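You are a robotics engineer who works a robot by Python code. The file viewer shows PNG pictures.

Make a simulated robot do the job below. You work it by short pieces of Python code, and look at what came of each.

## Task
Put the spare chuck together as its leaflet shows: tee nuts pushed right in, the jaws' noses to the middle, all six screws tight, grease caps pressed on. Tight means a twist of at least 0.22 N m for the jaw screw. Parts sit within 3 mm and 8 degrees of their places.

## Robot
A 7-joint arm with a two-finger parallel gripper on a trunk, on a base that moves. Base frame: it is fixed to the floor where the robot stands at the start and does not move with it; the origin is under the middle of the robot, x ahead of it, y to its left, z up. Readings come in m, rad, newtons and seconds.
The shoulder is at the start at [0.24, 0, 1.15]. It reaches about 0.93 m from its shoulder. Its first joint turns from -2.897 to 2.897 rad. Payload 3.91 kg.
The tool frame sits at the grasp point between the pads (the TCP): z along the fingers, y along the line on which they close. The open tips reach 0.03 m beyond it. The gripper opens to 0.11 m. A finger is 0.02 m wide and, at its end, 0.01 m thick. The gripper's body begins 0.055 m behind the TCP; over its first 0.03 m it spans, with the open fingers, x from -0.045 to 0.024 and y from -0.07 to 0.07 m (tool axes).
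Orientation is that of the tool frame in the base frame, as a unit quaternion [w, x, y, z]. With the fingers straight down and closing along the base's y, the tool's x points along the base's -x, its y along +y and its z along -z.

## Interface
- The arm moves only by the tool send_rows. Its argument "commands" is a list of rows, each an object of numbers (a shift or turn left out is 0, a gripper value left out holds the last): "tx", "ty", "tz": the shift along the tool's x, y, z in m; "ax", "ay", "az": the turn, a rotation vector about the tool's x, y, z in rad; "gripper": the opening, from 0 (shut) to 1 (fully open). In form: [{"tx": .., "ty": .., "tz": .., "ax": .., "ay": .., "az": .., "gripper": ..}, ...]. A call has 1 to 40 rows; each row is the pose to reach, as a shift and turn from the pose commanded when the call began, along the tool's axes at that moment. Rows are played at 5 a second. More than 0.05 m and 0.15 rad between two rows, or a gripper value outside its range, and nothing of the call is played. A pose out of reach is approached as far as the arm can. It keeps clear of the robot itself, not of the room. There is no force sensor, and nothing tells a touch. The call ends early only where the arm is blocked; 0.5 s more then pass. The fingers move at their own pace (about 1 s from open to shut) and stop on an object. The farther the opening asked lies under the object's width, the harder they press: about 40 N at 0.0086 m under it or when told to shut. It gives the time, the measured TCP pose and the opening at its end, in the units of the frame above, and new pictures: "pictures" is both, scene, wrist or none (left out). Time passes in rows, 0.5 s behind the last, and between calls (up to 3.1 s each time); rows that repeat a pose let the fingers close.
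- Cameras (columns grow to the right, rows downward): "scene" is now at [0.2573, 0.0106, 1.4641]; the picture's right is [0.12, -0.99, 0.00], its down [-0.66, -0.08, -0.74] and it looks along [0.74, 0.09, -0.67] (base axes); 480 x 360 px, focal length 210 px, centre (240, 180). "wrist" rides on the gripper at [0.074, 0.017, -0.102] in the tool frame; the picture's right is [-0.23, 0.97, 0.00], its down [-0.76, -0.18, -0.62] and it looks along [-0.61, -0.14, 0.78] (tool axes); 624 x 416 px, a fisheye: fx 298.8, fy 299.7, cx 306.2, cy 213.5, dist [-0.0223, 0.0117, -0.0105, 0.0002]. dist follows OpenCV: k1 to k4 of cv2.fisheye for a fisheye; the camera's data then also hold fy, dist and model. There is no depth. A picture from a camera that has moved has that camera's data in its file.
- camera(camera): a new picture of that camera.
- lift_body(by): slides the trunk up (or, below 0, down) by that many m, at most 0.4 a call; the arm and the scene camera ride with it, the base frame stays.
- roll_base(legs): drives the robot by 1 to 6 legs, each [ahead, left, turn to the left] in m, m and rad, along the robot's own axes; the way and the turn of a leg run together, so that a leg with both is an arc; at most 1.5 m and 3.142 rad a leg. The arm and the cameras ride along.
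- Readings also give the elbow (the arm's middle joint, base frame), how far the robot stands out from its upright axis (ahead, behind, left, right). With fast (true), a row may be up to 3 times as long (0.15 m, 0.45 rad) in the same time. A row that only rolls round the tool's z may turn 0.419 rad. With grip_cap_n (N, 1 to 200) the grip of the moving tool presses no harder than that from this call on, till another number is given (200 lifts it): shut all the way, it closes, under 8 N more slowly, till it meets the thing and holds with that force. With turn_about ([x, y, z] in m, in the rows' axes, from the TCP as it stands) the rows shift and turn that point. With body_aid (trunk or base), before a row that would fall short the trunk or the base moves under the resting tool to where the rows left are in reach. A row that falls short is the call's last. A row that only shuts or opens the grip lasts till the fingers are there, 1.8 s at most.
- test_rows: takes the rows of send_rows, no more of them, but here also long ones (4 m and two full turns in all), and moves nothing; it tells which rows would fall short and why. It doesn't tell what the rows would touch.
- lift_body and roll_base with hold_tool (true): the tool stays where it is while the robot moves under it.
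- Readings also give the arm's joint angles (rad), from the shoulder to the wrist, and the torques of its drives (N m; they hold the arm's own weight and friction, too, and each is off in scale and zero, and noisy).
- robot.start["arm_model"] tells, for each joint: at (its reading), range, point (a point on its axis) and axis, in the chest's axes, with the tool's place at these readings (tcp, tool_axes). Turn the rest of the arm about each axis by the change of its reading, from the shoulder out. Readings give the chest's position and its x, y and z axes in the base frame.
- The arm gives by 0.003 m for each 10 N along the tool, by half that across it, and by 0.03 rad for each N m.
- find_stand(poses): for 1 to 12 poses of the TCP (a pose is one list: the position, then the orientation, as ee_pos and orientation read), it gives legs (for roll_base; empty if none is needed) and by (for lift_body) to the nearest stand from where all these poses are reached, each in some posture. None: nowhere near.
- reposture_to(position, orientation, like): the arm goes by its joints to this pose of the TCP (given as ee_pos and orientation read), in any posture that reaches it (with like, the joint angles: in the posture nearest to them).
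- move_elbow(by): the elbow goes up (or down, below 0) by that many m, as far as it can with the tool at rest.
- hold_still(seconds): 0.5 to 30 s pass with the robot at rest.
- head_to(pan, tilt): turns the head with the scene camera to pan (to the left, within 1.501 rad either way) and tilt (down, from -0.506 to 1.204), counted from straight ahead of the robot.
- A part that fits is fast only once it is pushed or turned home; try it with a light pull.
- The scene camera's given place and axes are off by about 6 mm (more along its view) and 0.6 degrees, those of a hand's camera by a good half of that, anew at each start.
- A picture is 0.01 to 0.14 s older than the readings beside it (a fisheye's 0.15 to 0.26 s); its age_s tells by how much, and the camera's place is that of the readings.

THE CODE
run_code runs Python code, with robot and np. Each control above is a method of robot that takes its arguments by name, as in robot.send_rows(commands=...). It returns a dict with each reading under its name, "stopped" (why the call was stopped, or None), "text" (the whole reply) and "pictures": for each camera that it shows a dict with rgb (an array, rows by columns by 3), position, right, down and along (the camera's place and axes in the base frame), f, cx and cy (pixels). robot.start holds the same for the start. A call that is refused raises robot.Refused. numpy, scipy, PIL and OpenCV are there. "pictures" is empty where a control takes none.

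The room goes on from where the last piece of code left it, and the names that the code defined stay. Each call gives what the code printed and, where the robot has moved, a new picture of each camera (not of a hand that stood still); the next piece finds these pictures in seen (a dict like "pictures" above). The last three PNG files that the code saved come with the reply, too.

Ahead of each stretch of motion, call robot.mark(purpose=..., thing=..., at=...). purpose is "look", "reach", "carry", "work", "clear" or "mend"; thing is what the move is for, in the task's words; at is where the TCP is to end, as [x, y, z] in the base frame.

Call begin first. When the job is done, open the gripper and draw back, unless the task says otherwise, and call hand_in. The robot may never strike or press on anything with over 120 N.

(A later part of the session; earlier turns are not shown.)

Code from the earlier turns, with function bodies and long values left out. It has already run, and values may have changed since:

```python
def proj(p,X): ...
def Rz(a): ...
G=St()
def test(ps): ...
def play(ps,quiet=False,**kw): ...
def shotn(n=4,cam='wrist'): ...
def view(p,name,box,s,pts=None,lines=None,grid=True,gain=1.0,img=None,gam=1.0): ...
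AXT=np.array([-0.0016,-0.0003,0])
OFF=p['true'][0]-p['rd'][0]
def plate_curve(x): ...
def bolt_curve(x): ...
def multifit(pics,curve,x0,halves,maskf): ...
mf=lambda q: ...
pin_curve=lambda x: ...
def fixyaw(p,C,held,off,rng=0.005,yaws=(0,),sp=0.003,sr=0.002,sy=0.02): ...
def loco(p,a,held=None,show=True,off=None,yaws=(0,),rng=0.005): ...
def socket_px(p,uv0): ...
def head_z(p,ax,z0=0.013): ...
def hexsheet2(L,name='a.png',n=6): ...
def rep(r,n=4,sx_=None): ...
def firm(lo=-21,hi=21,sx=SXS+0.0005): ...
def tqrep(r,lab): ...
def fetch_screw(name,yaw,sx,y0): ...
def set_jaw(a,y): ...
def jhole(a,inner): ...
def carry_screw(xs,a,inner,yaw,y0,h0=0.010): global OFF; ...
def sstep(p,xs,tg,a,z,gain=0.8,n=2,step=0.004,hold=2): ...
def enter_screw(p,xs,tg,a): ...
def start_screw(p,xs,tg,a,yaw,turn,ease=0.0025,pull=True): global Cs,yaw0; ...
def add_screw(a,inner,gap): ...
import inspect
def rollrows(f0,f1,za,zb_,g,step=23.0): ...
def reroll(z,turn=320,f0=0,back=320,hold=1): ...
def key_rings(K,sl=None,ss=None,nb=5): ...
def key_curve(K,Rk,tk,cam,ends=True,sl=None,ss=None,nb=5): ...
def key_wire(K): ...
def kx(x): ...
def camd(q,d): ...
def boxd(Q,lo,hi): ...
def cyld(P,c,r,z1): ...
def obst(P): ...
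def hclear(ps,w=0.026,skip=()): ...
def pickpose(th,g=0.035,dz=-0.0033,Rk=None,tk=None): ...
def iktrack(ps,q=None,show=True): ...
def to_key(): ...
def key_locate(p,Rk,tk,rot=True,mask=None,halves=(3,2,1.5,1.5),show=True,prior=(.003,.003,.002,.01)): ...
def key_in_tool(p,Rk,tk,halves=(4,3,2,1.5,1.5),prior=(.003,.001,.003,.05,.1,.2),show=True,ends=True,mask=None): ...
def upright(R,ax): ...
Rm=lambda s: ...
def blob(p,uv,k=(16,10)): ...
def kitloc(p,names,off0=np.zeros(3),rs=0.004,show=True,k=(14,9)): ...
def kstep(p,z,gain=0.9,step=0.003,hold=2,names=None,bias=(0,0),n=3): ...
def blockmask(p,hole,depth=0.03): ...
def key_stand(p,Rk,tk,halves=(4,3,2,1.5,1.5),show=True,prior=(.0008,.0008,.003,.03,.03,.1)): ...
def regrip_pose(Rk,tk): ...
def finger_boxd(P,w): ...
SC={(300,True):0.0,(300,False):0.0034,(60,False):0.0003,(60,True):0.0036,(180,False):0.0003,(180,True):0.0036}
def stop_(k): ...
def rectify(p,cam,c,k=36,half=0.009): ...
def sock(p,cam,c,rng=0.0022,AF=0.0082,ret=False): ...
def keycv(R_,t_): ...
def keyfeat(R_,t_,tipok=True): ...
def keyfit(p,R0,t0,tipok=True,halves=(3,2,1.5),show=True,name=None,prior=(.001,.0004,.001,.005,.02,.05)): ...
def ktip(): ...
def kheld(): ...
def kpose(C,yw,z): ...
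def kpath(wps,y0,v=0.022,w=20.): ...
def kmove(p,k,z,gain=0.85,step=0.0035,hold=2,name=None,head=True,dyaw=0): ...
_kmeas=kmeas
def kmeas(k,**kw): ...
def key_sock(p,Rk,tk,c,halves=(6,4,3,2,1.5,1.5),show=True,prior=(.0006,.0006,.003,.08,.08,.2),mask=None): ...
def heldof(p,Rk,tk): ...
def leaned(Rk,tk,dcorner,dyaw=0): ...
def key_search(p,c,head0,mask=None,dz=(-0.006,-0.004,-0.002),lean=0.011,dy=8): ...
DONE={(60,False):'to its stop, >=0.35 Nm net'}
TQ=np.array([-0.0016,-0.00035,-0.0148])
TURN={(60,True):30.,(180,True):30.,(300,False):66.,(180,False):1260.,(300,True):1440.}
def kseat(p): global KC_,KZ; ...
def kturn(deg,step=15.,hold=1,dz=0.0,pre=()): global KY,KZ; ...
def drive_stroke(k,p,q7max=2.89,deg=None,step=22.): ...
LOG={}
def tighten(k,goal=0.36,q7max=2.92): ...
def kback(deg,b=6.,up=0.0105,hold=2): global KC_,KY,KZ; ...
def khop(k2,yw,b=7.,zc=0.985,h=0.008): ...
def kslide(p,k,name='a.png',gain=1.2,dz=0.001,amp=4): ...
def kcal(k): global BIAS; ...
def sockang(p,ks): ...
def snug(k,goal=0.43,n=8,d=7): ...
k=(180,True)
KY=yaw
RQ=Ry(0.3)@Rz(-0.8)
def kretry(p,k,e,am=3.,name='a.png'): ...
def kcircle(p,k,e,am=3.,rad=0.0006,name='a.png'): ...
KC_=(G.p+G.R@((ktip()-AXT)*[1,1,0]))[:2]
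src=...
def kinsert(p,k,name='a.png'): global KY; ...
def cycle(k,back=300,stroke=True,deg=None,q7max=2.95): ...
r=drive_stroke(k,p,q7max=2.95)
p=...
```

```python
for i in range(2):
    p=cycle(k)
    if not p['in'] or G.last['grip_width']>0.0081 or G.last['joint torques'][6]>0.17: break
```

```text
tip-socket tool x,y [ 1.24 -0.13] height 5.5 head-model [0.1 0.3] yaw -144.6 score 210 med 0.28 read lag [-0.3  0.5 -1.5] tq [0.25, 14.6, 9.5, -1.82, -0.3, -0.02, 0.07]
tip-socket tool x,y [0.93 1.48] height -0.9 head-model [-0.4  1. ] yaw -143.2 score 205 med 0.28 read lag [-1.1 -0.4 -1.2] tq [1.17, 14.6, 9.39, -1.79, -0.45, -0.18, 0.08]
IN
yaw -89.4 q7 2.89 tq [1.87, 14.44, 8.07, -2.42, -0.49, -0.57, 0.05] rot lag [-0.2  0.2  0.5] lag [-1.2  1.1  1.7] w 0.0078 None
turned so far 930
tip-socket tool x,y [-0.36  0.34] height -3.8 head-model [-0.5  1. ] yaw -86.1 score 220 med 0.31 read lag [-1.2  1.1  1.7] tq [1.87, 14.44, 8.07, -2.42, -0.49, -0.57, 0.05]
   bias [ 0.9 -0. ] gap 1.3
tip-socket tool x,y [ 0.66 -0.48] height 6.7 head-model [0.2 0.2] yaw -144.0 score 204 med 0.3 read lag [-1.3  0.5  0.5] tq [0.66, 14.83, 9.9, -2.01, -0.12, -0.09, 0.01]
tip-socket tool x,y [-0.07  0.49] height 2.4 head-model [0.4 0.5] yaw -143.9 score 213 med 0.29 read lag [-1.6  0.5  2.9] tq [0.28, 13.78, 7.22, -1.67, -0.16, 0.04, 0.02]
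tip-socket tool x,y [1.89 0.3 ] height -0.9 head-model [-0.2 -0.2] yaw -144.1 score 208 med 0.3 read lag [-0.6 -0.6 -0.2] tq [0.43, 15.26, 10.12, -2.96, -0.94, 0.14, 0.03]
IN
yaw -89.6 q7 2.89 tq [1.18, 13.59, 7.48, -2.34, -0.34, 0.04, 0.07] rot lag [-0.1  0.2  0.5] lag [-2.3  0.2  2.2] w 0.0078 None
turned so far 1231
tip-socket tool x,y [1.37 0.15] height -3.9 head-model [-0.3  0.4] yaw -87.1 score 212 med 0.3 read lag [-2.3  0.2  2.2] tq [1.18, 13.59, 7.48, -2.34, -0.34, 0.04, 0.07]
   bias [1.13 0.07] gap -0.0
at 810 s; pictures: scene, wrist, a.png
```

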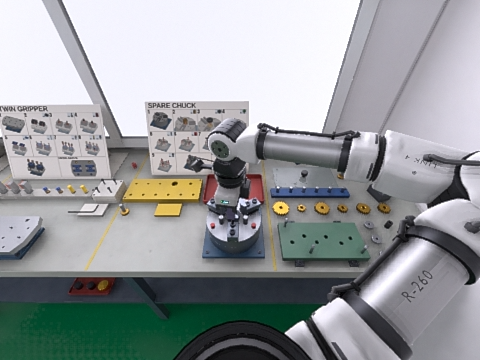

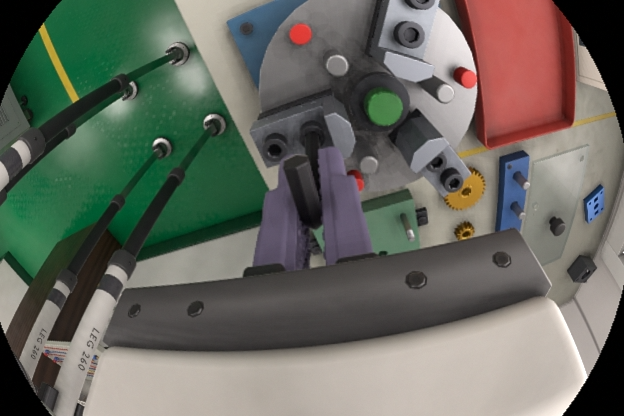

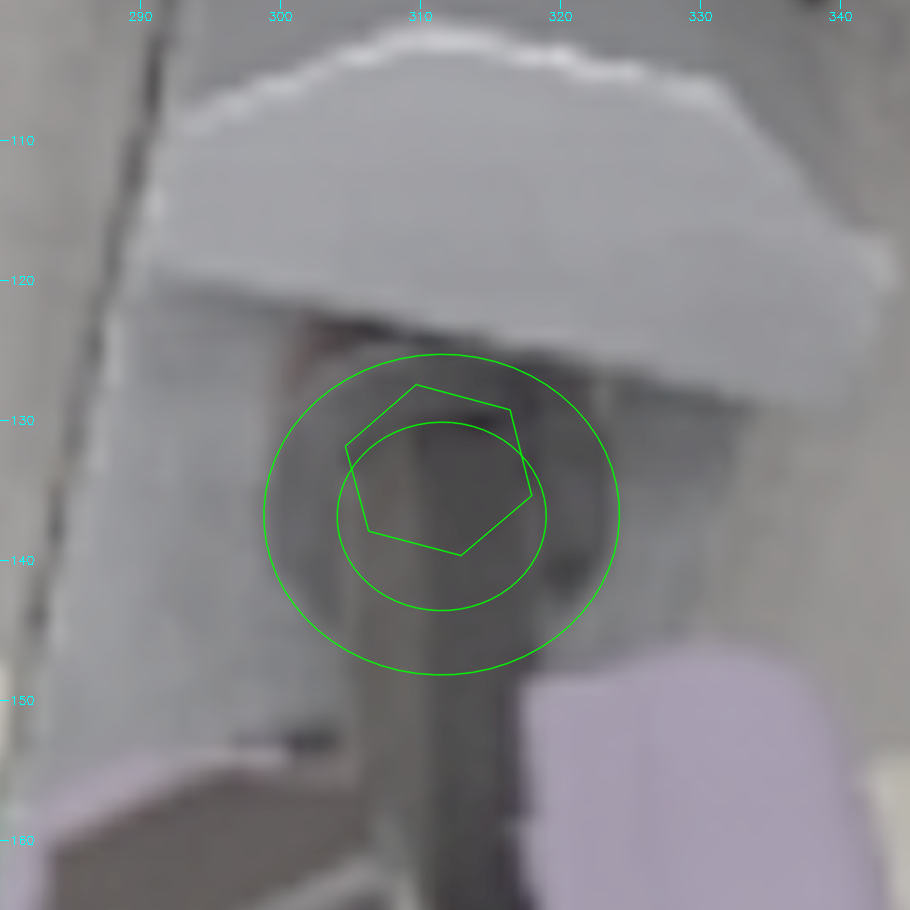

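```python
def tighten(k,goal=0.39,q7max=2.97,w0=0.0078):
    L=LOG.setdefault(k,[]);r=G.last;L.append((round(TURN[k]),r['joint torques'][6],r['grip_width']))
    while True:
        tq=r['joint torques'][6];m=np.mean([l[1] for l in L[-2:]])
        if r['stopped'] or r['grip_width']>w0+0.00035 or r['grip_width']<0.007: print('GRIP GIVES' if not r['stopped'] else 'STOPPED');return 'gives'
        if tq>=goal+0.04 or (m>=goal-0.01 and tq>=goal-0.02): print('TIGHT');return 'tight'
        room=np.degrees(q7max-r['joint angles'][6])-1.0;d=min(25 if max(m,tq)<0.16 else 14 if max(m,tq)<0.23 else 9,room)
        if d<4: print('END OF RANGE');return 'range'
        r=kturn(d,dz=0);TURN[k]+=d;L.append((round(TURN[k]),r['joint torques'][6],r['grip_width']))
SC[k]=0.0003
p=cycle(k,deg=110)
if p['in']: res=tighten(k);print(res,LOG[k])
p=shotn(3);keyfit(p,RQ,TQ,tipok=False,halves=(5,3,2,1.5),prior=(.001,.0004,.001,.005,.004,.1),name='b.png')
```

```text
tip-socket tool x,y [1.37 0.63] height 6.4 head-model [0.2 0.6] yaw -144.0 score 209 med 0.3 read lag [-1.2  0.1  0.3] tq [0.14, 15.55, 9.69, -1.85, -0.17, -0.08, 0.07]
tip-socket tool x,y [1.32 0.14] height 0.1 head-model [-0.1  1. ] yaw -144.0 score 199 med 0.31 read lag [-2.4  0.6 -0.9] tq [0.96, 14.64, 9.32, -1.68, -0.31, 0.2, 0.08]
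IN
yaw 106.4 q7 -0.506 tq [-0.41, 12.82, 8.08, -2.25, -0.65, 1.03, 0.09] rot lag [-0.1  0.2  0.1] lag [-2.6 -0.7  2.5] w 0.0078 None
turned so far 1335
tip-socket tool x,y [1.13 0.07] height -4.0 head-model [-0.3 -0. ] yaw 107.0 score 235 med 0.31 read lag [-2.6 -0.7  2.5] tq [-0.41, 12.82, 8.08, -2.25, -0.65, 1.03, 0.09]
   bias [1.13 0.07] gap -0.1
yaw 81.4 q7 -0.093 tq [-0.57, 13.38, 7.89, -2.86, -0.6, 0.98, 0.15] rot lag [-0.1  0.2 -0.3] lag [-2.9 -0.8  2.5] w 0.0078 None
yaw 56.4 q7 0.344 tq [0.76, 13.08, 7.49, -2.88, -0.94, 0.66, 0.12] rot lag [-0.2  0.  -0.2] lag [-3.2 -1.2  2.5] w 0.0078 None
yaw 31.4 q7 0.777 tq [-0.13, 13.45, 7.73, -3.44, -1.17, 1.51, 0.21] rot lag [-0.1  0.2 -0.5] lag [-3.3 -0.7  2.5] w 0.0078 None
yaw 17.4 q7 1.011 tq [1.19, 13.54, 7.7, -3.72, -1.16, 0.76, 0.22] rot lag [-0.2  0.3 -0.5] lag [-3.3 -0.7  2.5] w 0.0078 None
yaw 3.4 q7 1.257 tq [1.31, 13.33, 8.46, -4.07, -1.05, 0.71, 0.25] rot lag [ 0.   0.  -0.4] lag [-3.5 -0.2  2.5] w 0.0078 None
yaw -5.6 q7 1.407 tq [1.15, 13.22, 7.75, -3.99, -1.23, 0.87, 0.22] rot lag [ 0.   0.1 -0.7] lag [-3.5 -0.   2.5] w 0.0078 None
yaw -14.6 q7 1.583 tq [0.68, 13.37, 7.61, -3.06, -0.85, 0.72, 0.28] rot lag [-0.1 -0.1 -0.5] lag [-3.7 -0.1  2.5] w 0.0078 None
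yaw -23.6 q7 1.726 tq [0.85, 13.4, 7.0, -3.88, -0.97, 0.79, 0.28] rot lag [ 0.   0.  -0.8] lag [-3.4  0.   2.5] w 0.0078 None
yaw -32.6 q7 1.885 tq [0.36, 13.87, 7.78, -3.36, -0.65, 0.56, 0.31] rot lag [-0.1 -0.1 -0.4] lag [-3.3 -0.   2.5] w 0.0078 None
yaw -41.6 q7 2.051 tq [0.76, 14.37, 7.76, -3.28, -0.66, 0.69, 0.34] rot lag [-0.3 -0.  -0.7] lag [-3.4  0.   2.5] w 0.0079 None
yaw -50.6 q7 2.201 tq [1.96, 14.16, 7.58, -3.82, -0.73, -0.02, 0.35] rot lag [-0.3 -0.1 -0.7] lag [-3.4 -0.1  2.5] w 0.0079 None
yaw -59.6 q7 2.346 tq [0.98, 13.57, 7.89, -3.41, -0.55, 0.26, 0.41] rot lag [-0.7  0.1 -1.1] lag [-3.4  0.   2.4] w 0.0085 None
GRIP GIVES
gives [(1335, 0.09, 0.0078), (1360, 0.15, 0.0078), (1385, 0.12, 0.0078), (1410, 0.21, 0.0078), (1424, 0.22, 0.0078), (1438, 0.25, 0.0078), (1447, 0.22, 0.0078), (1456, 0.28, 0.0078), (1465, 0.28, 0.0078), (1474, 0.31, 0.0078), (1483, 0.34, 0.0079), (1492, 0.35, 0.0079), (1501, 0.41, 0.0085)]
key n 28 / 28 med 0.18 corner [ -1.9   0.1 -15.1] rot [ 0.4  0.2 -3.8] tip [-1.52 -0.5  74.66]
at 825 s; pictures: scene, wrist, a.png, b.png
```

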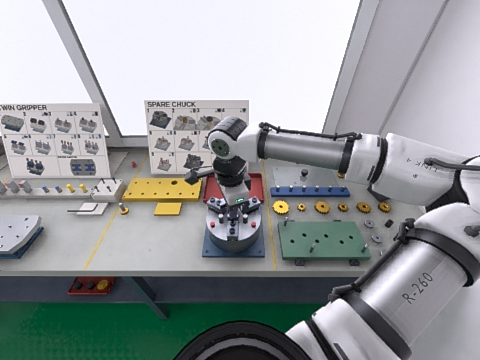

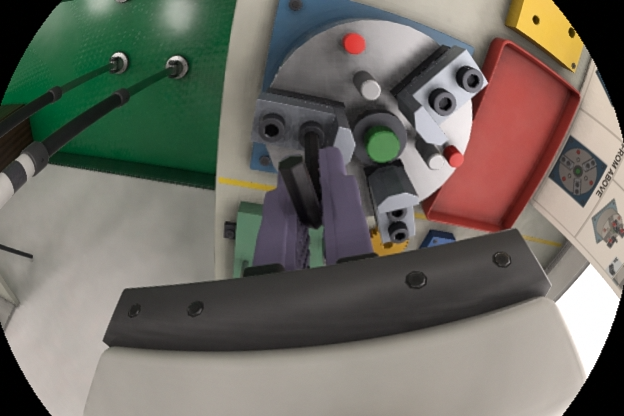

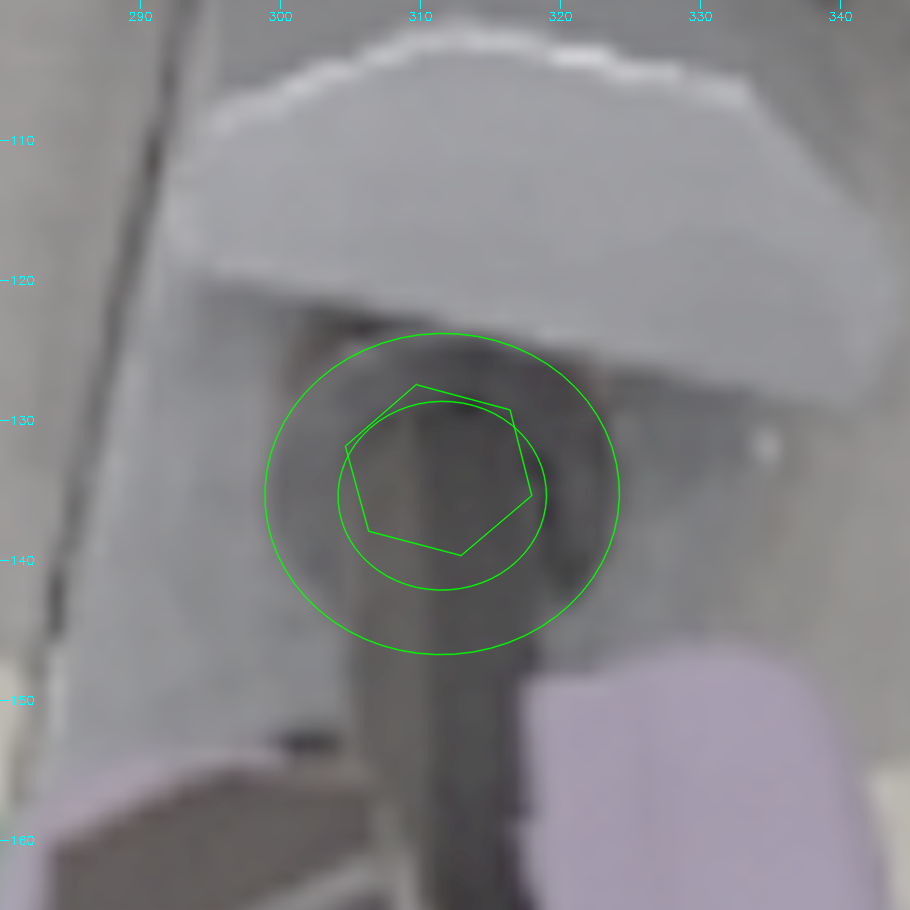

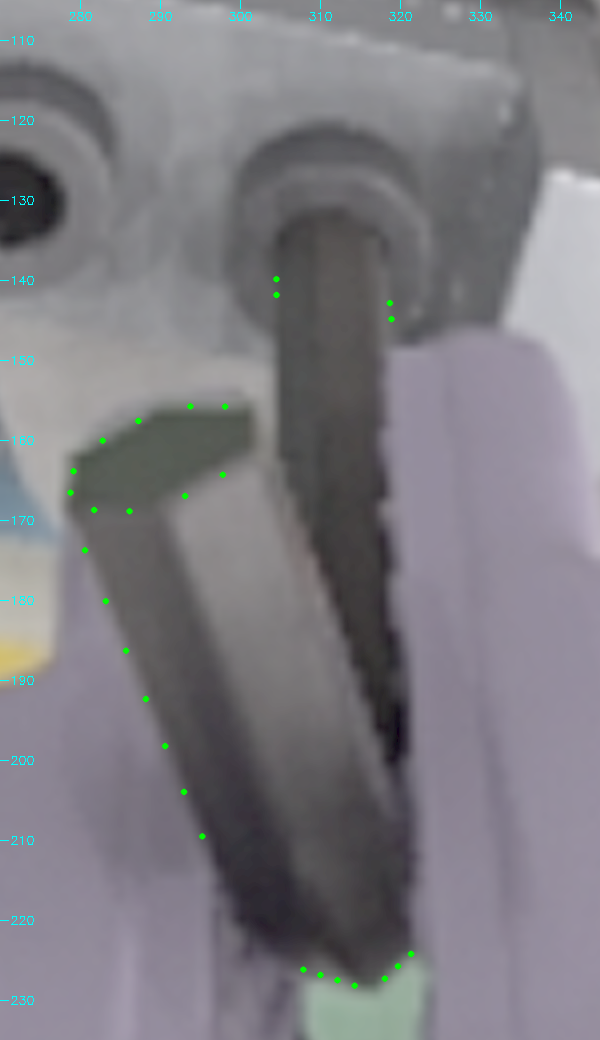

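```python
DONE[k]='0.35 net'
p=_kmeas(k);SC[(180,False)]=0.0003;sockang(p,[(180,False)])
for q in [q for q in G.pics[-20:] if 'em' in q and abs(q['yaw']+85)<10]: sockang(q,[(180,False)])
k=(180,False);yaw=226.;ps=khop(k,yaw,b=9,zc=0.980)
print([round(min(d.min() for d in obst((q_+R_@ktip())[None]).values())*1e3) for q_,R_,_ in ps]);r=test(ps);assert 'every row' in r['text']
robot.mark(purpose='carry',thing='hex key',at=(stop_(k)+[0,0,0.071]).tolist())
r=play(ps+[ps[-1]]*2,fast=True,quiet=True);KY=yaw;print(len(ps),r['joint angles'],r['grip_width'],r['stopped'])
p=kmeas(k,rng=0.006,yaws=(0,-2),name='c.png',n=6);keyfit(p,RQ,TQ)
view(p,'b.png',(285,112,340,165),11,img=np.clip((p['rgb'].astype(float)-15)*3.0,0,255).astype(np.uint8))
```

```text
fix: good 133 med 0.36 true-cmd [-2.   2.9 -1.3] true-read [-0.6  2.8 -3.7] rot [-0.15 -0.13  2.22] z 1.0316
tip-socket tool x,y [1.84 0.95] height -6.1 head-model [-0.3  0.8] yaw -56.1 score 133 med 0.36 read lag [-3.4  0.   2.4] tq [0.98, 13.57, 7.89, -3.41, -0.55, 0.26, 0.41]
(180, False) px [270. 136.] an 6.7 37.4 mag 0.3 d [0.2 0. ] sc 1.18
(180, False) px [276. 150.] an 48.8 56.0 mag 2.8 d [-0.2  1. ] sc 2.7
(180, False) px [274. 147.] an 50.1 49.2 mag 4.4 d [0. 1.] sc 3.04
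(180, False) px [274. 149.] an 49.0 48.9 mag 3.7 d [0.2 0.2] sc 2.79
(180, False) px [275. 152.] an 49.1 47.3 mag 4.7 d [0.  1.4] sc 2.78
[-7, -1, 6, 9, 11, 12, 13, 13, 13, 13, 13, 13, 13, 13, 12, 9, 5]
every row is in reach
17 [1.107, 1.681, -1.29, 2.313, 1.845, -1.698, -2.512] 0.0075 None
tip-socket tool x,y [ 0.15 -0.05] height 6.9 head-model [-0.4  0.3] yaw -135.2 score 162 med 0.29 read lag [-2.   0.4 -1. ] tq [0.62, 14.62, 9.33, -2.52, -0.23, 0.06, 0.1]
key n 38 / 38 med 0.29 corner [ -1.6  -0.  -15. ] rot [ 0.4  0.5 -1.6] tip [-0.85 -0.73 74.79]
at 829 s; pictures: scene, wrist, c.png, b.png
```

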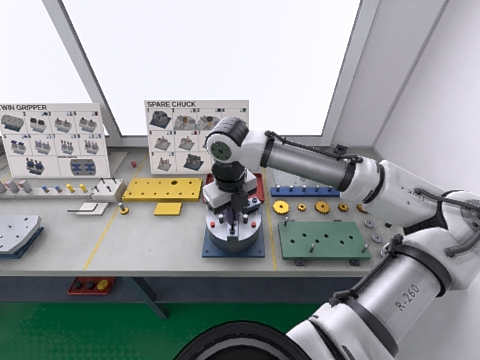

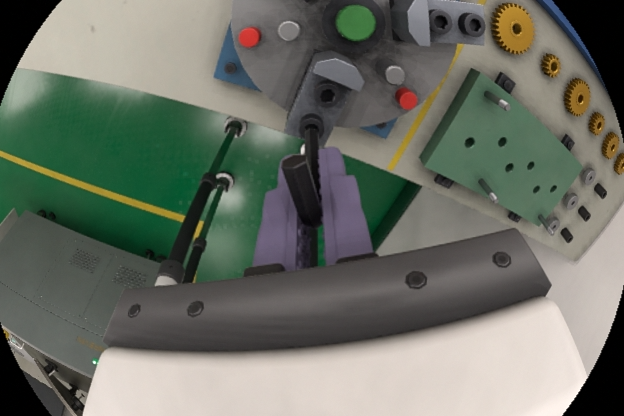

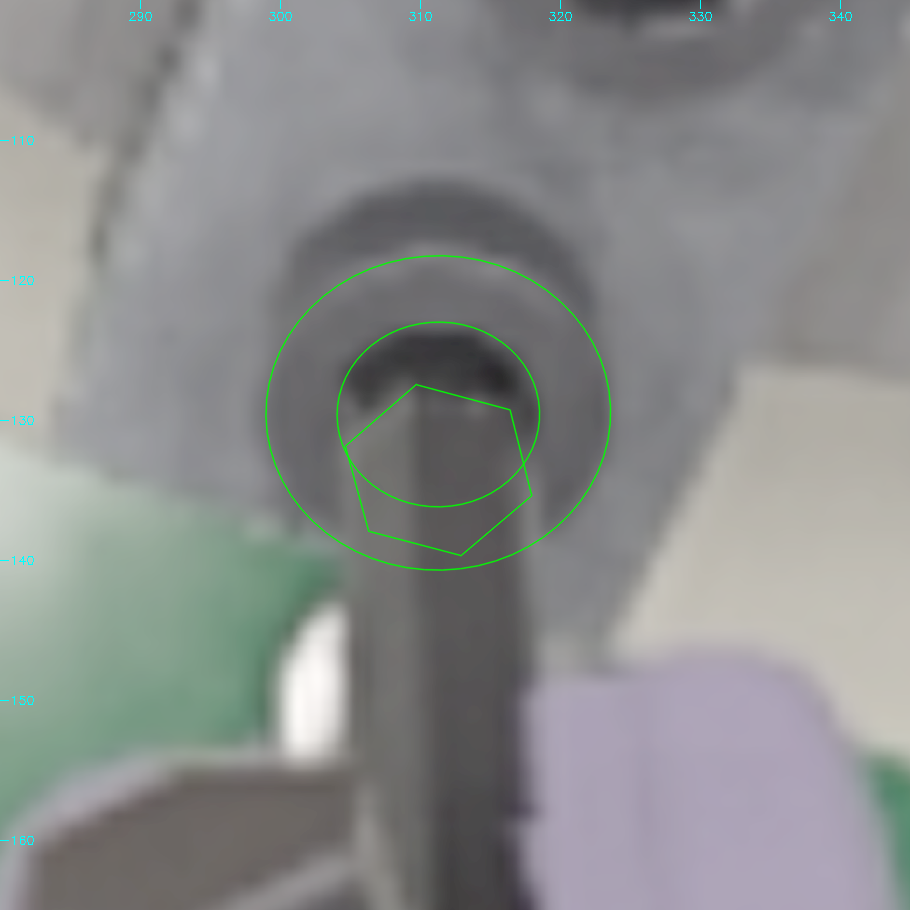

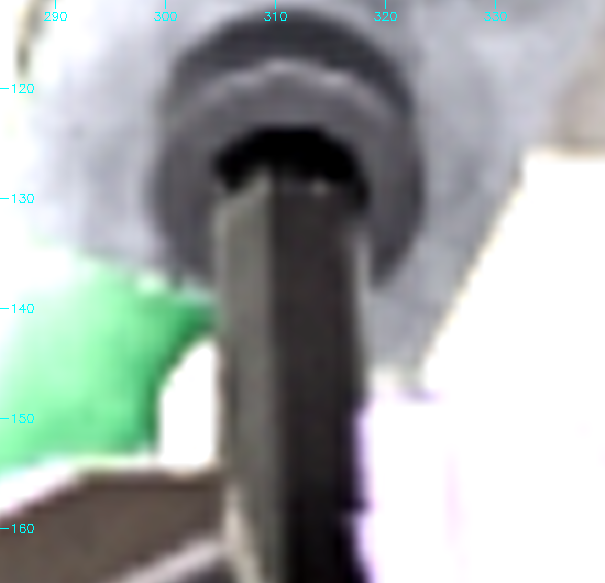

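```python
p=kinsert(p,k)
if p['in']:
    r=drive_stroke(k,p,deg=100,step=20);p2=kcal(k)
    if p2['e'][2]<-0.002: res=tighten(k,w0=r['grip_width']+0.0001);print(res,LOG[k])
p=shotn(3);keyfit(p,RQ,TQ,tipok=False,halves=(5,3,2,1.5),prior=(.001,.0004,.001,.005,.004,.1),name='b.png')
```

```text
tip-socket tool x,y [1.41 0.21] height -0.4 head-model [-0.6  0.1] yaw -134.4 score 160 med 0.3 read lag [-2.7  0.9  1.3] tq [0.51, 14.23, 9.38, -2.05, -0.23, 0.09, 0.06]
IN
yaw 126.0 q7 -0.827 tq [0.83, 13.76, 8.79, -3.48, -0.74, 0.46, 0.07] rot lag [-0.1 -0.2  0. ] lag [-0.9 -0.6  3. ] w 0.0075 None
turned so far 1354
tip-socket tool x,y [ 1.48 -0.07] height -3.6 head-model [-0.8  0. ] yaw 130.0 score 242 med 0.31 read lag [-0.9 -0.6  3. ] tq [0.83, 13.76, 8.79, -3.48, -0.74, 0.46, 0.07]
   bias [ 1.3 -0. ] gap 0.1
yaw 101.0 q7 -0.384 tq [-0.36, 13.36, 8.19, -3.46, -0.51, 0.74, 0.06] rot lag [-0.   0.3  0.3] lag [-1.2 -0.5  2.8] w 0.0075 None
yaw 76.0 q7 0.042 tq [-0.05, 13.57, 8.91, -3.79, -1.0, 0.59, 0.04] rot lag [-0.4  0.3  0.1] lag [-1.  -0.6  2.8] w 0.0075 None
yaw 51.0 q7 0.487 tq [-0.26, 12.43, 8.19, -3.43, -1.13, 1.37, 0.14] rot lag [-0.3  0.4  0.3] lag [-1.4 -0.3  2.8] w 0.0075 None
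yaw 26.0 q7 0.922 tq [1.2, 13.5, 7.24, -3.17, -0.71, -0.22, 0.15] rot lag [-0.3  0.2  0.2] lag [-1.7 -0.6  2.7] w 0.0075 None
yaw 1.0 q7 1.342 tq [0.94, 13.44, 7.78, -4.61, -1.32, 0.66, 0.19] rot lag [-0.   0.3 -0.4] lag [-1.7  0.2  2.7] w 0.0075 None
yaw -13.0 q7 1.599 tq [1.41, 14.64, 8.6, -4.84, -1.27, 0.06, 0.21] rot lag [ 0.   0.2 -0.4] lag [-3.   1.3  1.2] w 0.0075 None
yaw -27.0 q7 1.831 tq [1.33, 13.7, 7.02, -3.84, -0.83, -0.13, 0.23] rot lag [-0.1  0.  -0.5] lag [-3.   1.3  1.2] w 0.0075 None
yaw -36.0 q7 1.977 tq [2.0, 13.74, 7.63, -3.74, -0.73, -0.03, 0.32] rot lag [-0.3  0.3 -0.6] lag [-2.8  1.4  1.2] w 0.0075 None
yaw -45.0 q7 2.149 tq [1.88, 13.85, 7.66, -3.95, -0.76, -0.04, 0.32] rot lag [-0.2  0.1 -0.6] lag [-2.7  1.4  1.2] w 0.0075 None
yaw -54.0 q7 2.295 tq [2.85, 14.03, 6.93, -3.83, -0.88, -0.45, 0.3] rot lag [-0.1  0.3 -0.8] lag [-2.6  1.4  1.2] w 0.0075 None
yaw -63.0 q7 2.45 tq [2.55, 13.56, 6.87, -4.22, -0.86, -0.76, 0.33] rot lag [-0.3  0.3 -0.5] lag [-2.5  1.4  1.2] w 0.0076 None
yaw -72.0 q7 2.597 tq [1.53, 14.11, 7.98, -4.46, -0.87, -0.07, 0.38] rot lag [-0.4  0.2 -1. ] lag [-2.4  1.4  1.2] w 0.0076 None
yaw -81.0 q7 2.752 tq [1.36, 13.31, 6.26, -4.1, -0.36, -0.54, 0.4] rot lag [-0.5 -0.  -0.6] lag [-2.6  1.9  1.2] w 0.0077 None
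TIGHT
tight [(1354, 0.07, 0.0075), (1379, 0.06, 0.0075), (1404, 0.04, 0.0075), (1429, 0.14, 0.0075), (1454, 0.15, 0.0075), (1479, 0.19, 0.0075), (1493, 0.21, 0.0075), (1507, 0.23, 0.0075), (1516, 0.32, 0.0075), (1525, 0.32, 0.0075), (1534, 0.3, 0.0075), (1543, 0.33, 0.0076), (1552, 0.38, 0.0076), (1561, 0.4, 0.0077)]
key n 27 / 28 med 0.12 corner [ -1.2   0.2 -15.6] rot [ 0.4  0.1 -4.1] tip [-0.98 -0.38 74.15]
at 840 s; pictures: scene, wrist, a.png, b.png
```

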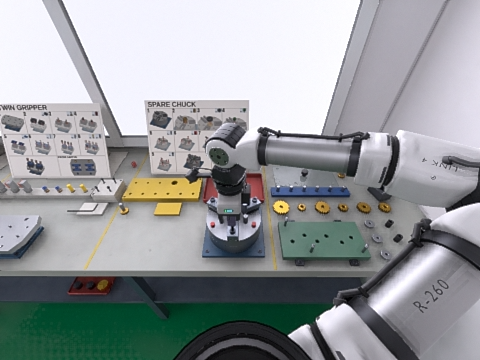

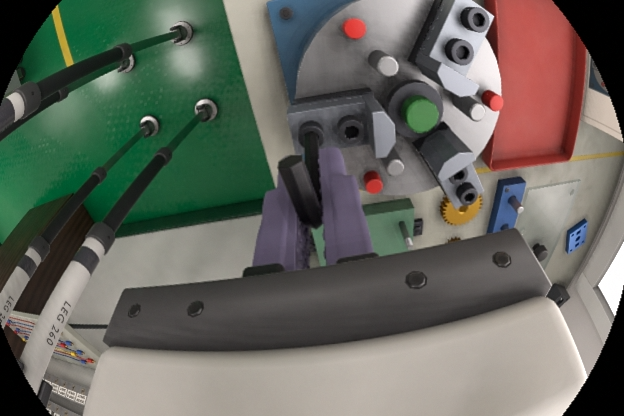

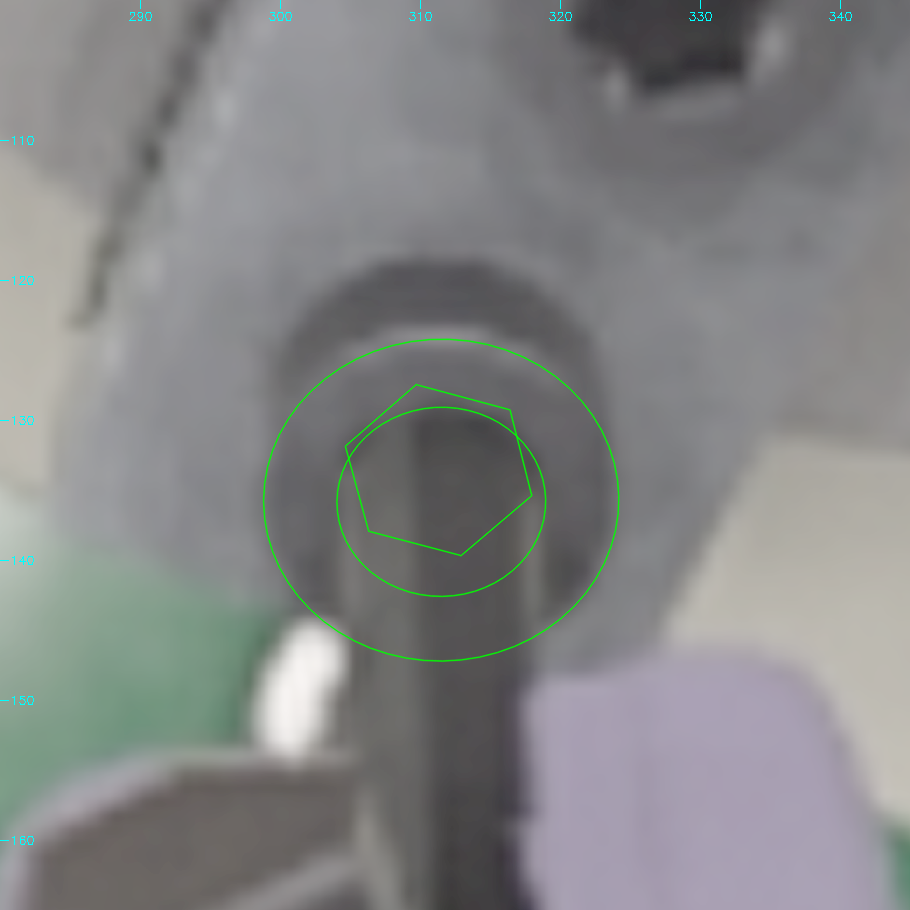

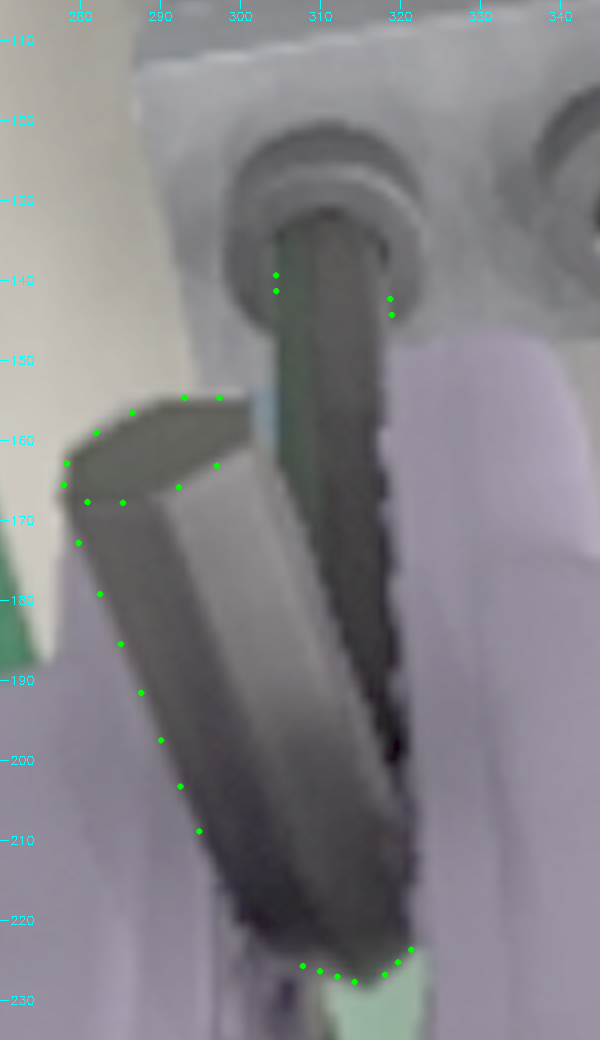

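```python
DONE[k]='0.34 net'
p=_kmeas(k,n=6)
for q in [q for q in G.pics[367:] if 'em' in q and q['med']<0.33]:
    uv=proj(q,stop_((300,True)));d=stop_((300,True))-q['position']
    if 15<uv[0]<610 and 14<uv[1]<230 and not(240<uv[0]<380 and uv[1]>125):
        o=sock(q,q,stop_((300,True)))
        if o['mag']>3.5: print(q['id'],round(o['an'],1),round(o['an2'],1),round(o['mag'],1),end=' | ')
print();print(LOG)
```

```text
tip-socket tool x,y [1.22 0.66] height -4.4 head-model [-0.5  0.7] yaw -77.8 score 213 med 0.33 read lag [-2.6  1.9  1.2] tq [1.36, 13.31, 6.26, -4.1, -0.36, -0.54, 0.4]
373 6.4 7.8 5.1 | 374 4.7 4.0 4.2 | 375 2.2 0.6 3.9 | 381 1.1 1.3 4.2 | 382 2.2 3.1 4.7 | 388 1.5 3.2 4.1 | 392 1.7 5.8 4.2 | 393 0.6 56.1 4.1 | 394 3.5 4.6 4.1 | 395 1.5 4.4 4.0 | 396 8.3 10.3 4.7 | 399 3.5 2.9 6.3 | 400 3.0 2.8 4.9 | 
{(60, True): [(1409, 0.07, 0.0075), (1434, 0.1, 0.0075), (1459, 0.17, 0.0075), (1484, 0.2, 0.0075), (1498, 0.24, 0.0076), (1512, 0.31, 0.0076), (1520, 0.32, 0.0075), (1529, 0.34, 0.0075), (1538, 0.37, 0.0076)], (300, False): [(1424, 0.14, 0.0075), (1449, 0.17, 0.0075), (1474, 0.21, 0.0075), (1488, 0.26, 0.0075), (1502, 0.3, 0.0075), (1511, 0.24, 0.0075), (1520, 0.28, 0.0075), (1529, 0.36, 0.0075), (1538, 0.36, 0.0076), (1559, 0.42, 0.0077), (1566, 0.44, 0.0083)], (300, True): [(1450, 0.2, 0.0075), (1464, 0.25, 0.0075), (1478, 0.49, 0.0085)], (180, True): [(1335, 0.09, 0.0078), (1360, 0.15, 0.0078), (1385, 0.12, 0.0078), (1410, 0.21, 0.0078), (1424, 0.22, 0.0078), (1438, 0.25, 0.0078), (1447, 0.22, 0.0078), (1456, 0.28, 0.0078), (1465, 0.28, 0.0078), (1474, 0.31, 0.0078), (1483, 0.34, 0.0079), (1492, 0.35, 0.0079), (1501, 0.41, 0.0085)], (180, False): [(1354, 0.07, 0.0075), (1379, 0.06, 0.0075), (1404, 0.04, 0.0075), (1429, 0.14, 0.0075), (1454, 0.15, 0.0075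), (1479, 0.19, 0.0075), (1493, 0.21, 0.0075), (1507, 0.23, 0.0075), (1516, 0.32, 0.0075), (1525, 0.32, 0.0075), (1534, 0.3, 0.0075), (1543, 0.33, 0.0076), (1552, 0.38, 0.0076), (1561, 0.4, 0.0077)]}
at 840 s; pictures: none, as the robot has not moved
```

```python
SC[(300,True)]=0.0003;BIAS=np.array([0.0012,0.0001,0])
k=(300,True);yaw=1.5;ps=khop(k,yaw,b=9)
print([round(min(d.min() for d in obst((q_+R_@ktip())[None]).values())*1e3) for q_,R_,_ in ps]);r=test(ps);assert 'every row' in r['text']
robot.mark(purpose='carry',thing='hex key',at=(stop_(k)+[0,0,0.071]).tolist())
r=play(ps+[ps[-1]]*2,fast=True,quiet=True);KY=yaw;print(len(ps),r['joint angles'],r['grip_width'],r['stopped'])
p=kmeas(k,rng=0.006,yaws=(0,-2),name='c.png',n=5);keyfit(p,RQ,TQ)
p=kinsert(p,k)
if p['in']:
    robot.mark(purpose='work',thing='jaw screw',at=G.p.tolist())
    pre=kseat(p)[:1];r=kturn(-12,step=6,pre=pre);p2=kcal(k)
    for i in range(3):
        if p2['e'][2]>-0.002 or r['grip_width']>0.0082: break
        r=kturn(-8)
```

```text
[-7, -2, 5, 14, 18, 12, 14, 14, 12, 11, 10, 5]
every row is in reach
12 [1.056, 1.723, -1.386, 1.983, 1.782, -1.676, 1.115] 0.0073 None
tip-socket tool x,y [-1.46  0.62] height 6.7 head-model [-0.1 -0.4] yaw 1.1 score 184 med 0.31 read lag [-1.2  0.4  0.5] tq [1.07, 16.98, 10.33, -1.66, -0.22, 0.08, 0.07]
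key n 36 / 38 med 0.19 corner [ -1.4  -0.1 -15.7] rot [ 0.3  0.1 -0.7] tip [-1.16 -0.58 74.11]
tip-socket tool x,y [ 1.91 -0.21] height 4.5 head-model [ 0.1 -0.5] yaw 1.4 score 203 med 0.31 read lag [-2.4 -0.9  0.4] tq [0.27, 16.75, 10.32, -2.17, -0.13, -0.05, 0.05]
tip-socket tool x,y [ 1.46 -1.45] height 2.1 head-model [-0.1 -0.2] yaw 1.3 score 196 med 0.32 read lag [-1.2 -0.   2.3] tq [0.03, 15.49, 8.02, -1.88, -0.65, 0.35, 0.1]
tip-socket tool x,y [0.89 0.3 ] height -1.0 head-model [ 0.  -0.5] yaw 1.2 score 193 med 0.32 read lag [-1.4 -0.3 -0.1] tq [-0.01, 15.72, 10.94, -1.31, 0.25, 0.83, 0.03]
IN
yaw 13.5 q7 0.925 tq [-2.18, 15.29, 10.52, -1.52, -0.07, 1.7, -0.09] rot lag [0.3 0.  0.6] lag [-1.9 -1.6  2.1] w 0.0073 None
tip-socket tool x,y [1.14 0.46] height -3.9 head-model [0.5 0.1] yaw 10.2 score 157 med 0.32 read lag [-1.9 -1.6  2.1] tq [-2.18, 15.29, 10.52, -1.52, -0.07, 1.7, -0.09]
   bias [1.17 0.28] gap 0.2
yaw 21.5 q7 0.789 tq [-2.43, 14.68, 9.88, -1.28, 0.03, 1.68, -0.04] rot lag [0.3 0.2 0.6] lag [-1.7 -1.8  2.1] w 0.0073 None
yaw 29.5 q7 0.651 tq [-2.31, 15.35, 10.49, -1.06, 0.07, 1.51, -0.02] rot lag [0.2 0.3 0.8] lag [-1.4 -1.9  2.1] w 0.0073 None
yaw 37.5 q7 0.506 tq [-0.64, 15.48, 10.33, -0.32, 0.15, 0.89, -0.06] rot lag [0.1 0.1 0.3] lag [-1.6 -2.3  2.1] w 0.0073 None
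at 849 s; pictures: scene, wrist, c.png, a.png
```

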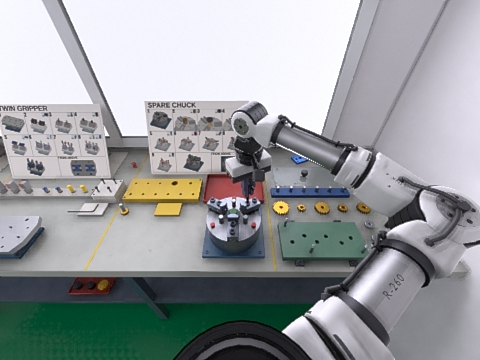

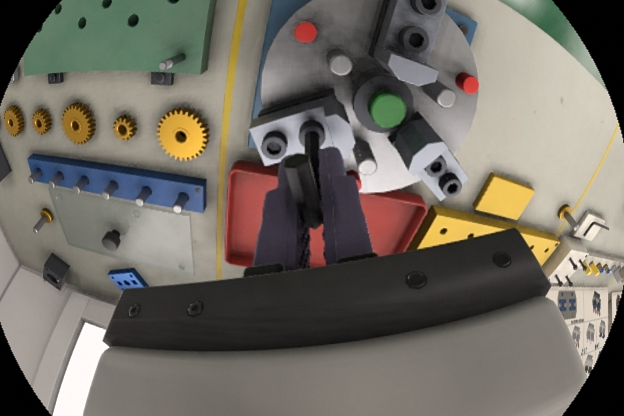

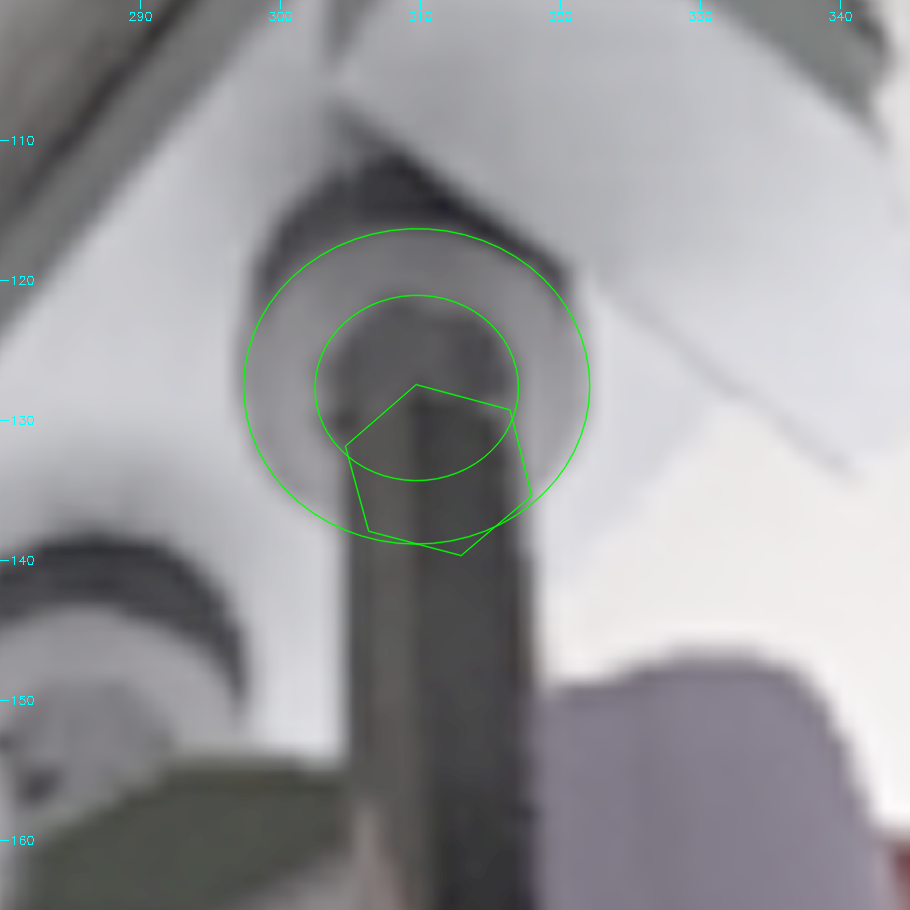

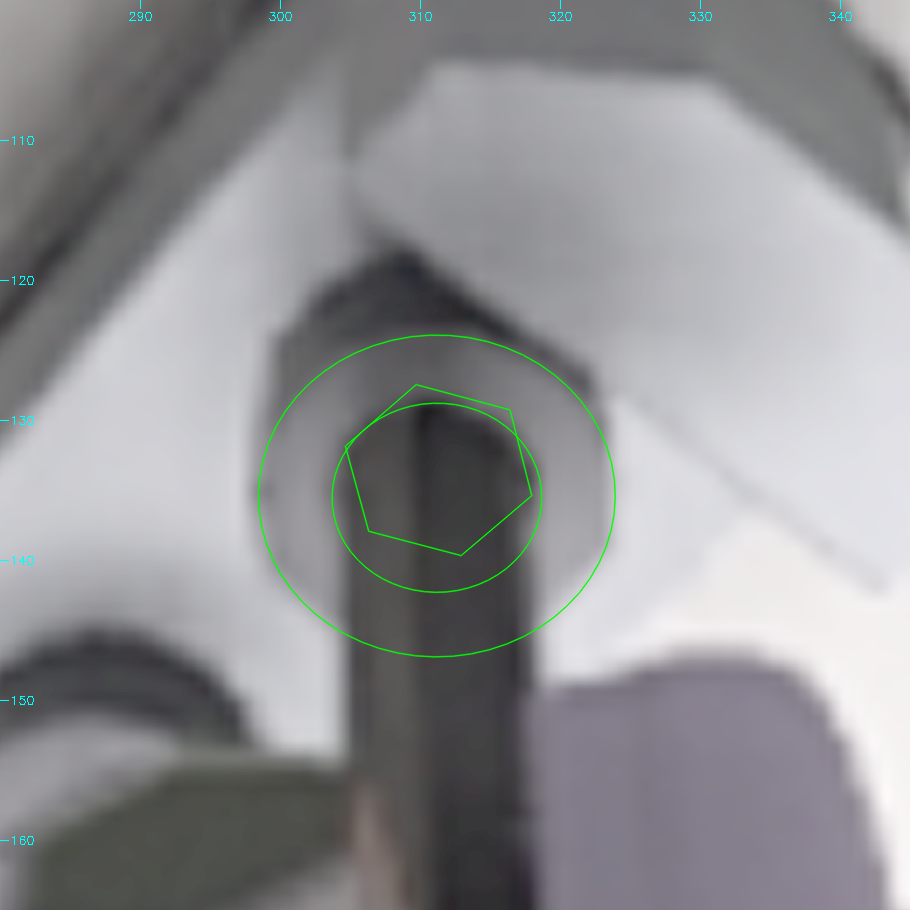

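```python
KC_=KC_+np.array([-0.0003,-0.0012]);L2=[]
r=kturn(20,step=10);L2.append((KY,r['joint torques'][6],r['grip_width']))
while KY>-100 and r['grip_width']<0.0079 and r['grip_width']>0.007 and not r['stopped'] and r['joint torques'][6]<0.43:
    r=kturn(7);L2.append((KY,r['joint torques'][6],r['grip_width']))
print(L2)
p=shotn(3);keyfit(p,RQ,TQ,tipok=False,halves=(5,3,2,1.5),prior=(.001,.0004,.001,.005,.004,.1),name='b.png')
```

```text
yaw 17.5 q7 0.846 tq [0.23, 15.88, 8.98, -0.84, 0.34, -0.1, 0.22] rot lag [-0.  -0.5  0.1] lag [-0.9 -0.2  1.3] w 0.0073 None
yaw 10.5 q7 0.96 tq [-0.56, 15.96, 9.42, -1.23, 0.3, 0.45, 0.22] rot lag [ 0.1 -0.3 -0.4] lag [-1.   0.   1.3] w 0.0073 None
yaw 3.5 q7 1.084 tq [0.56, 16.09, 9.04, -1.25, 0.08, 0.19, 0.22] rot lag [ 0.1 -0.3 -0.4] lag [-1.   0.1  1.3] w 0.0073 None
yaw -3.5 q7 1.196 tq [0.52, 14.62, 8.51, -1.89, -0.1, 0.14, 0.36] rot lag [-0.4 -0.3 -0.8] lag [-1.2 -0.1  1.3] w 0.0079 None
[(17.5, 0.22, 0.0073), (10.5, 0.22, 0.0073), (3.5, 0.22, 0.0073), (-3.5, 0.36, 0.0079)]
key n 27 / 28 med 0.2 corner [ -1.4   0.  -15.2] rot [ 0.3  0.2 -1.2] tip [-1.03 -0.53 74.57]
at 851 s; pictures: scene, wrist, b.png
```

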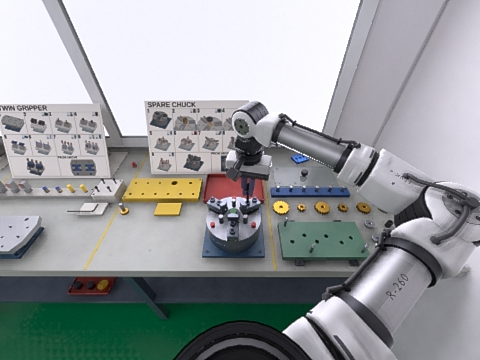

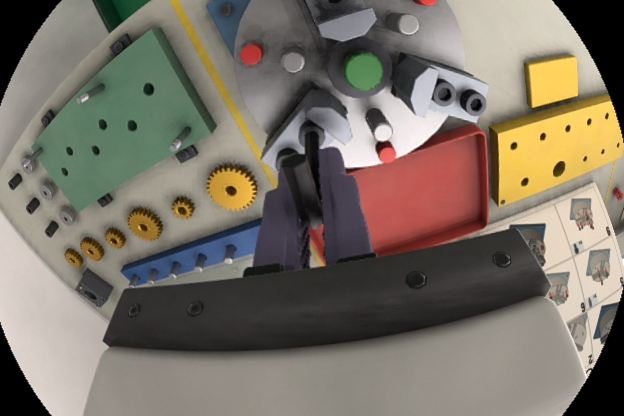

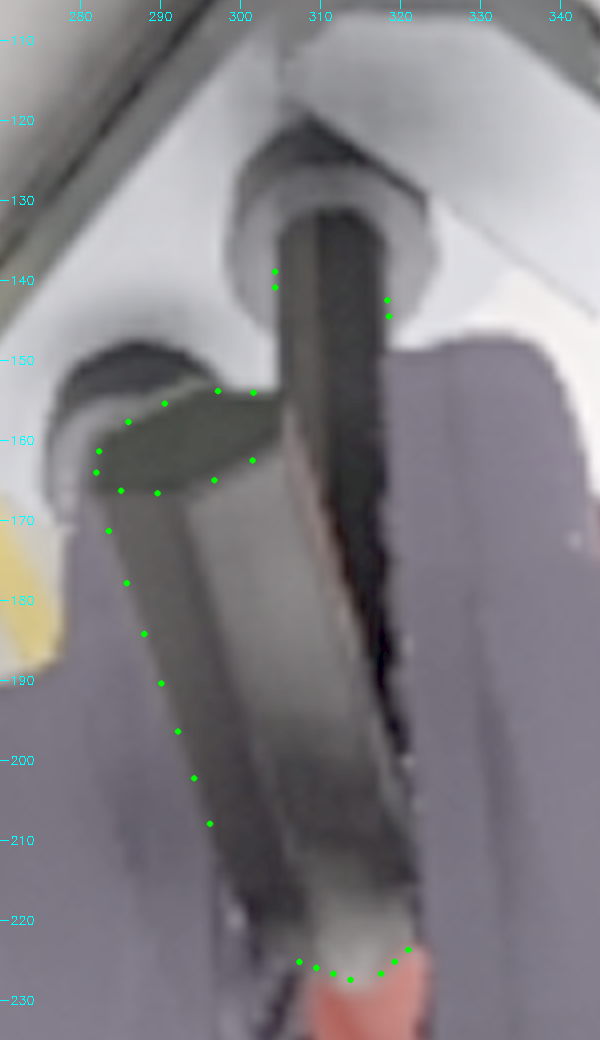

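```python
robot.mark(purpose='mend',thing='jaw screw',at=G.p.tolist())
L3=[]
for d in (-45,-45,-45,-45,-35):
    r=kturn(d,step=16,dz=0.0015*(-d)/360);L3.append((KY,r['joint torques'][6]))
    if r['stopped'] or not 0.007<r['grip_width']<0.0082: break
print(L3)
p=_kmeas(k,name='a.png',yaws=(0,-3))
```

```text
yaw 41.5 q7 0.445 tq [-1.27, 15.7, 8.91, -0.23, 0.13, 0.41, -0.04] rot lag [0.2 0.1 0.8] lag [-0.7 -0.3  1.1] w 0.0076 None
yaw 86.5 q7 -0.342 tq [-0.47, 15.41, 9.72, -0.87, 0.26, 0.73, 0.0] rot lag [0.2 0.1 0.4] lag [-0.2 -0.5  0.9] w 0.0076 None
yaw 131.5 q7 -1.136 tq [0.07, 15.14, 8.39, -0.48, 0.39, -0.43, 0.02] rot lag [0.3 0.4 0.2] lag [ 0.  -0.6  0.8] w 0.0076 None
yaw 176.5 q7 -1.915 tq [0.6, 14.62, 8.03, -0.31, 0.5, -0.14, 0.02] rot lag [-0.2  0.6  0.2] lag [-0.   0.3  0.8] w 0.0076 None
yaw 211.5 q7 -2.532 tq [0.24, 14.61, 7.96, -0.25, 0.5, -0.14, 0.02] rot lag [-0.4  0.5  0.2] lag [-0.1  0.6  0.8] w 0.0076 None
[(41.5, -0.04), (86.5, 0.0), (131.5, 0.02), (176.5, 0.02), (211.5, 0.02)]
tip-socket tool x,y [ 1.26 -0.19] height -3.8 head-model [ 0.3 -0.3] yaw -153.0 score 202 med 0.3 read lag [-0.1  0.6  0.8] tq [0.24, 14.61, 7.96, -0.25, 0.5, -0.14, 0.02]
at 856 s; pictures: scene, wrist, a.png
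```

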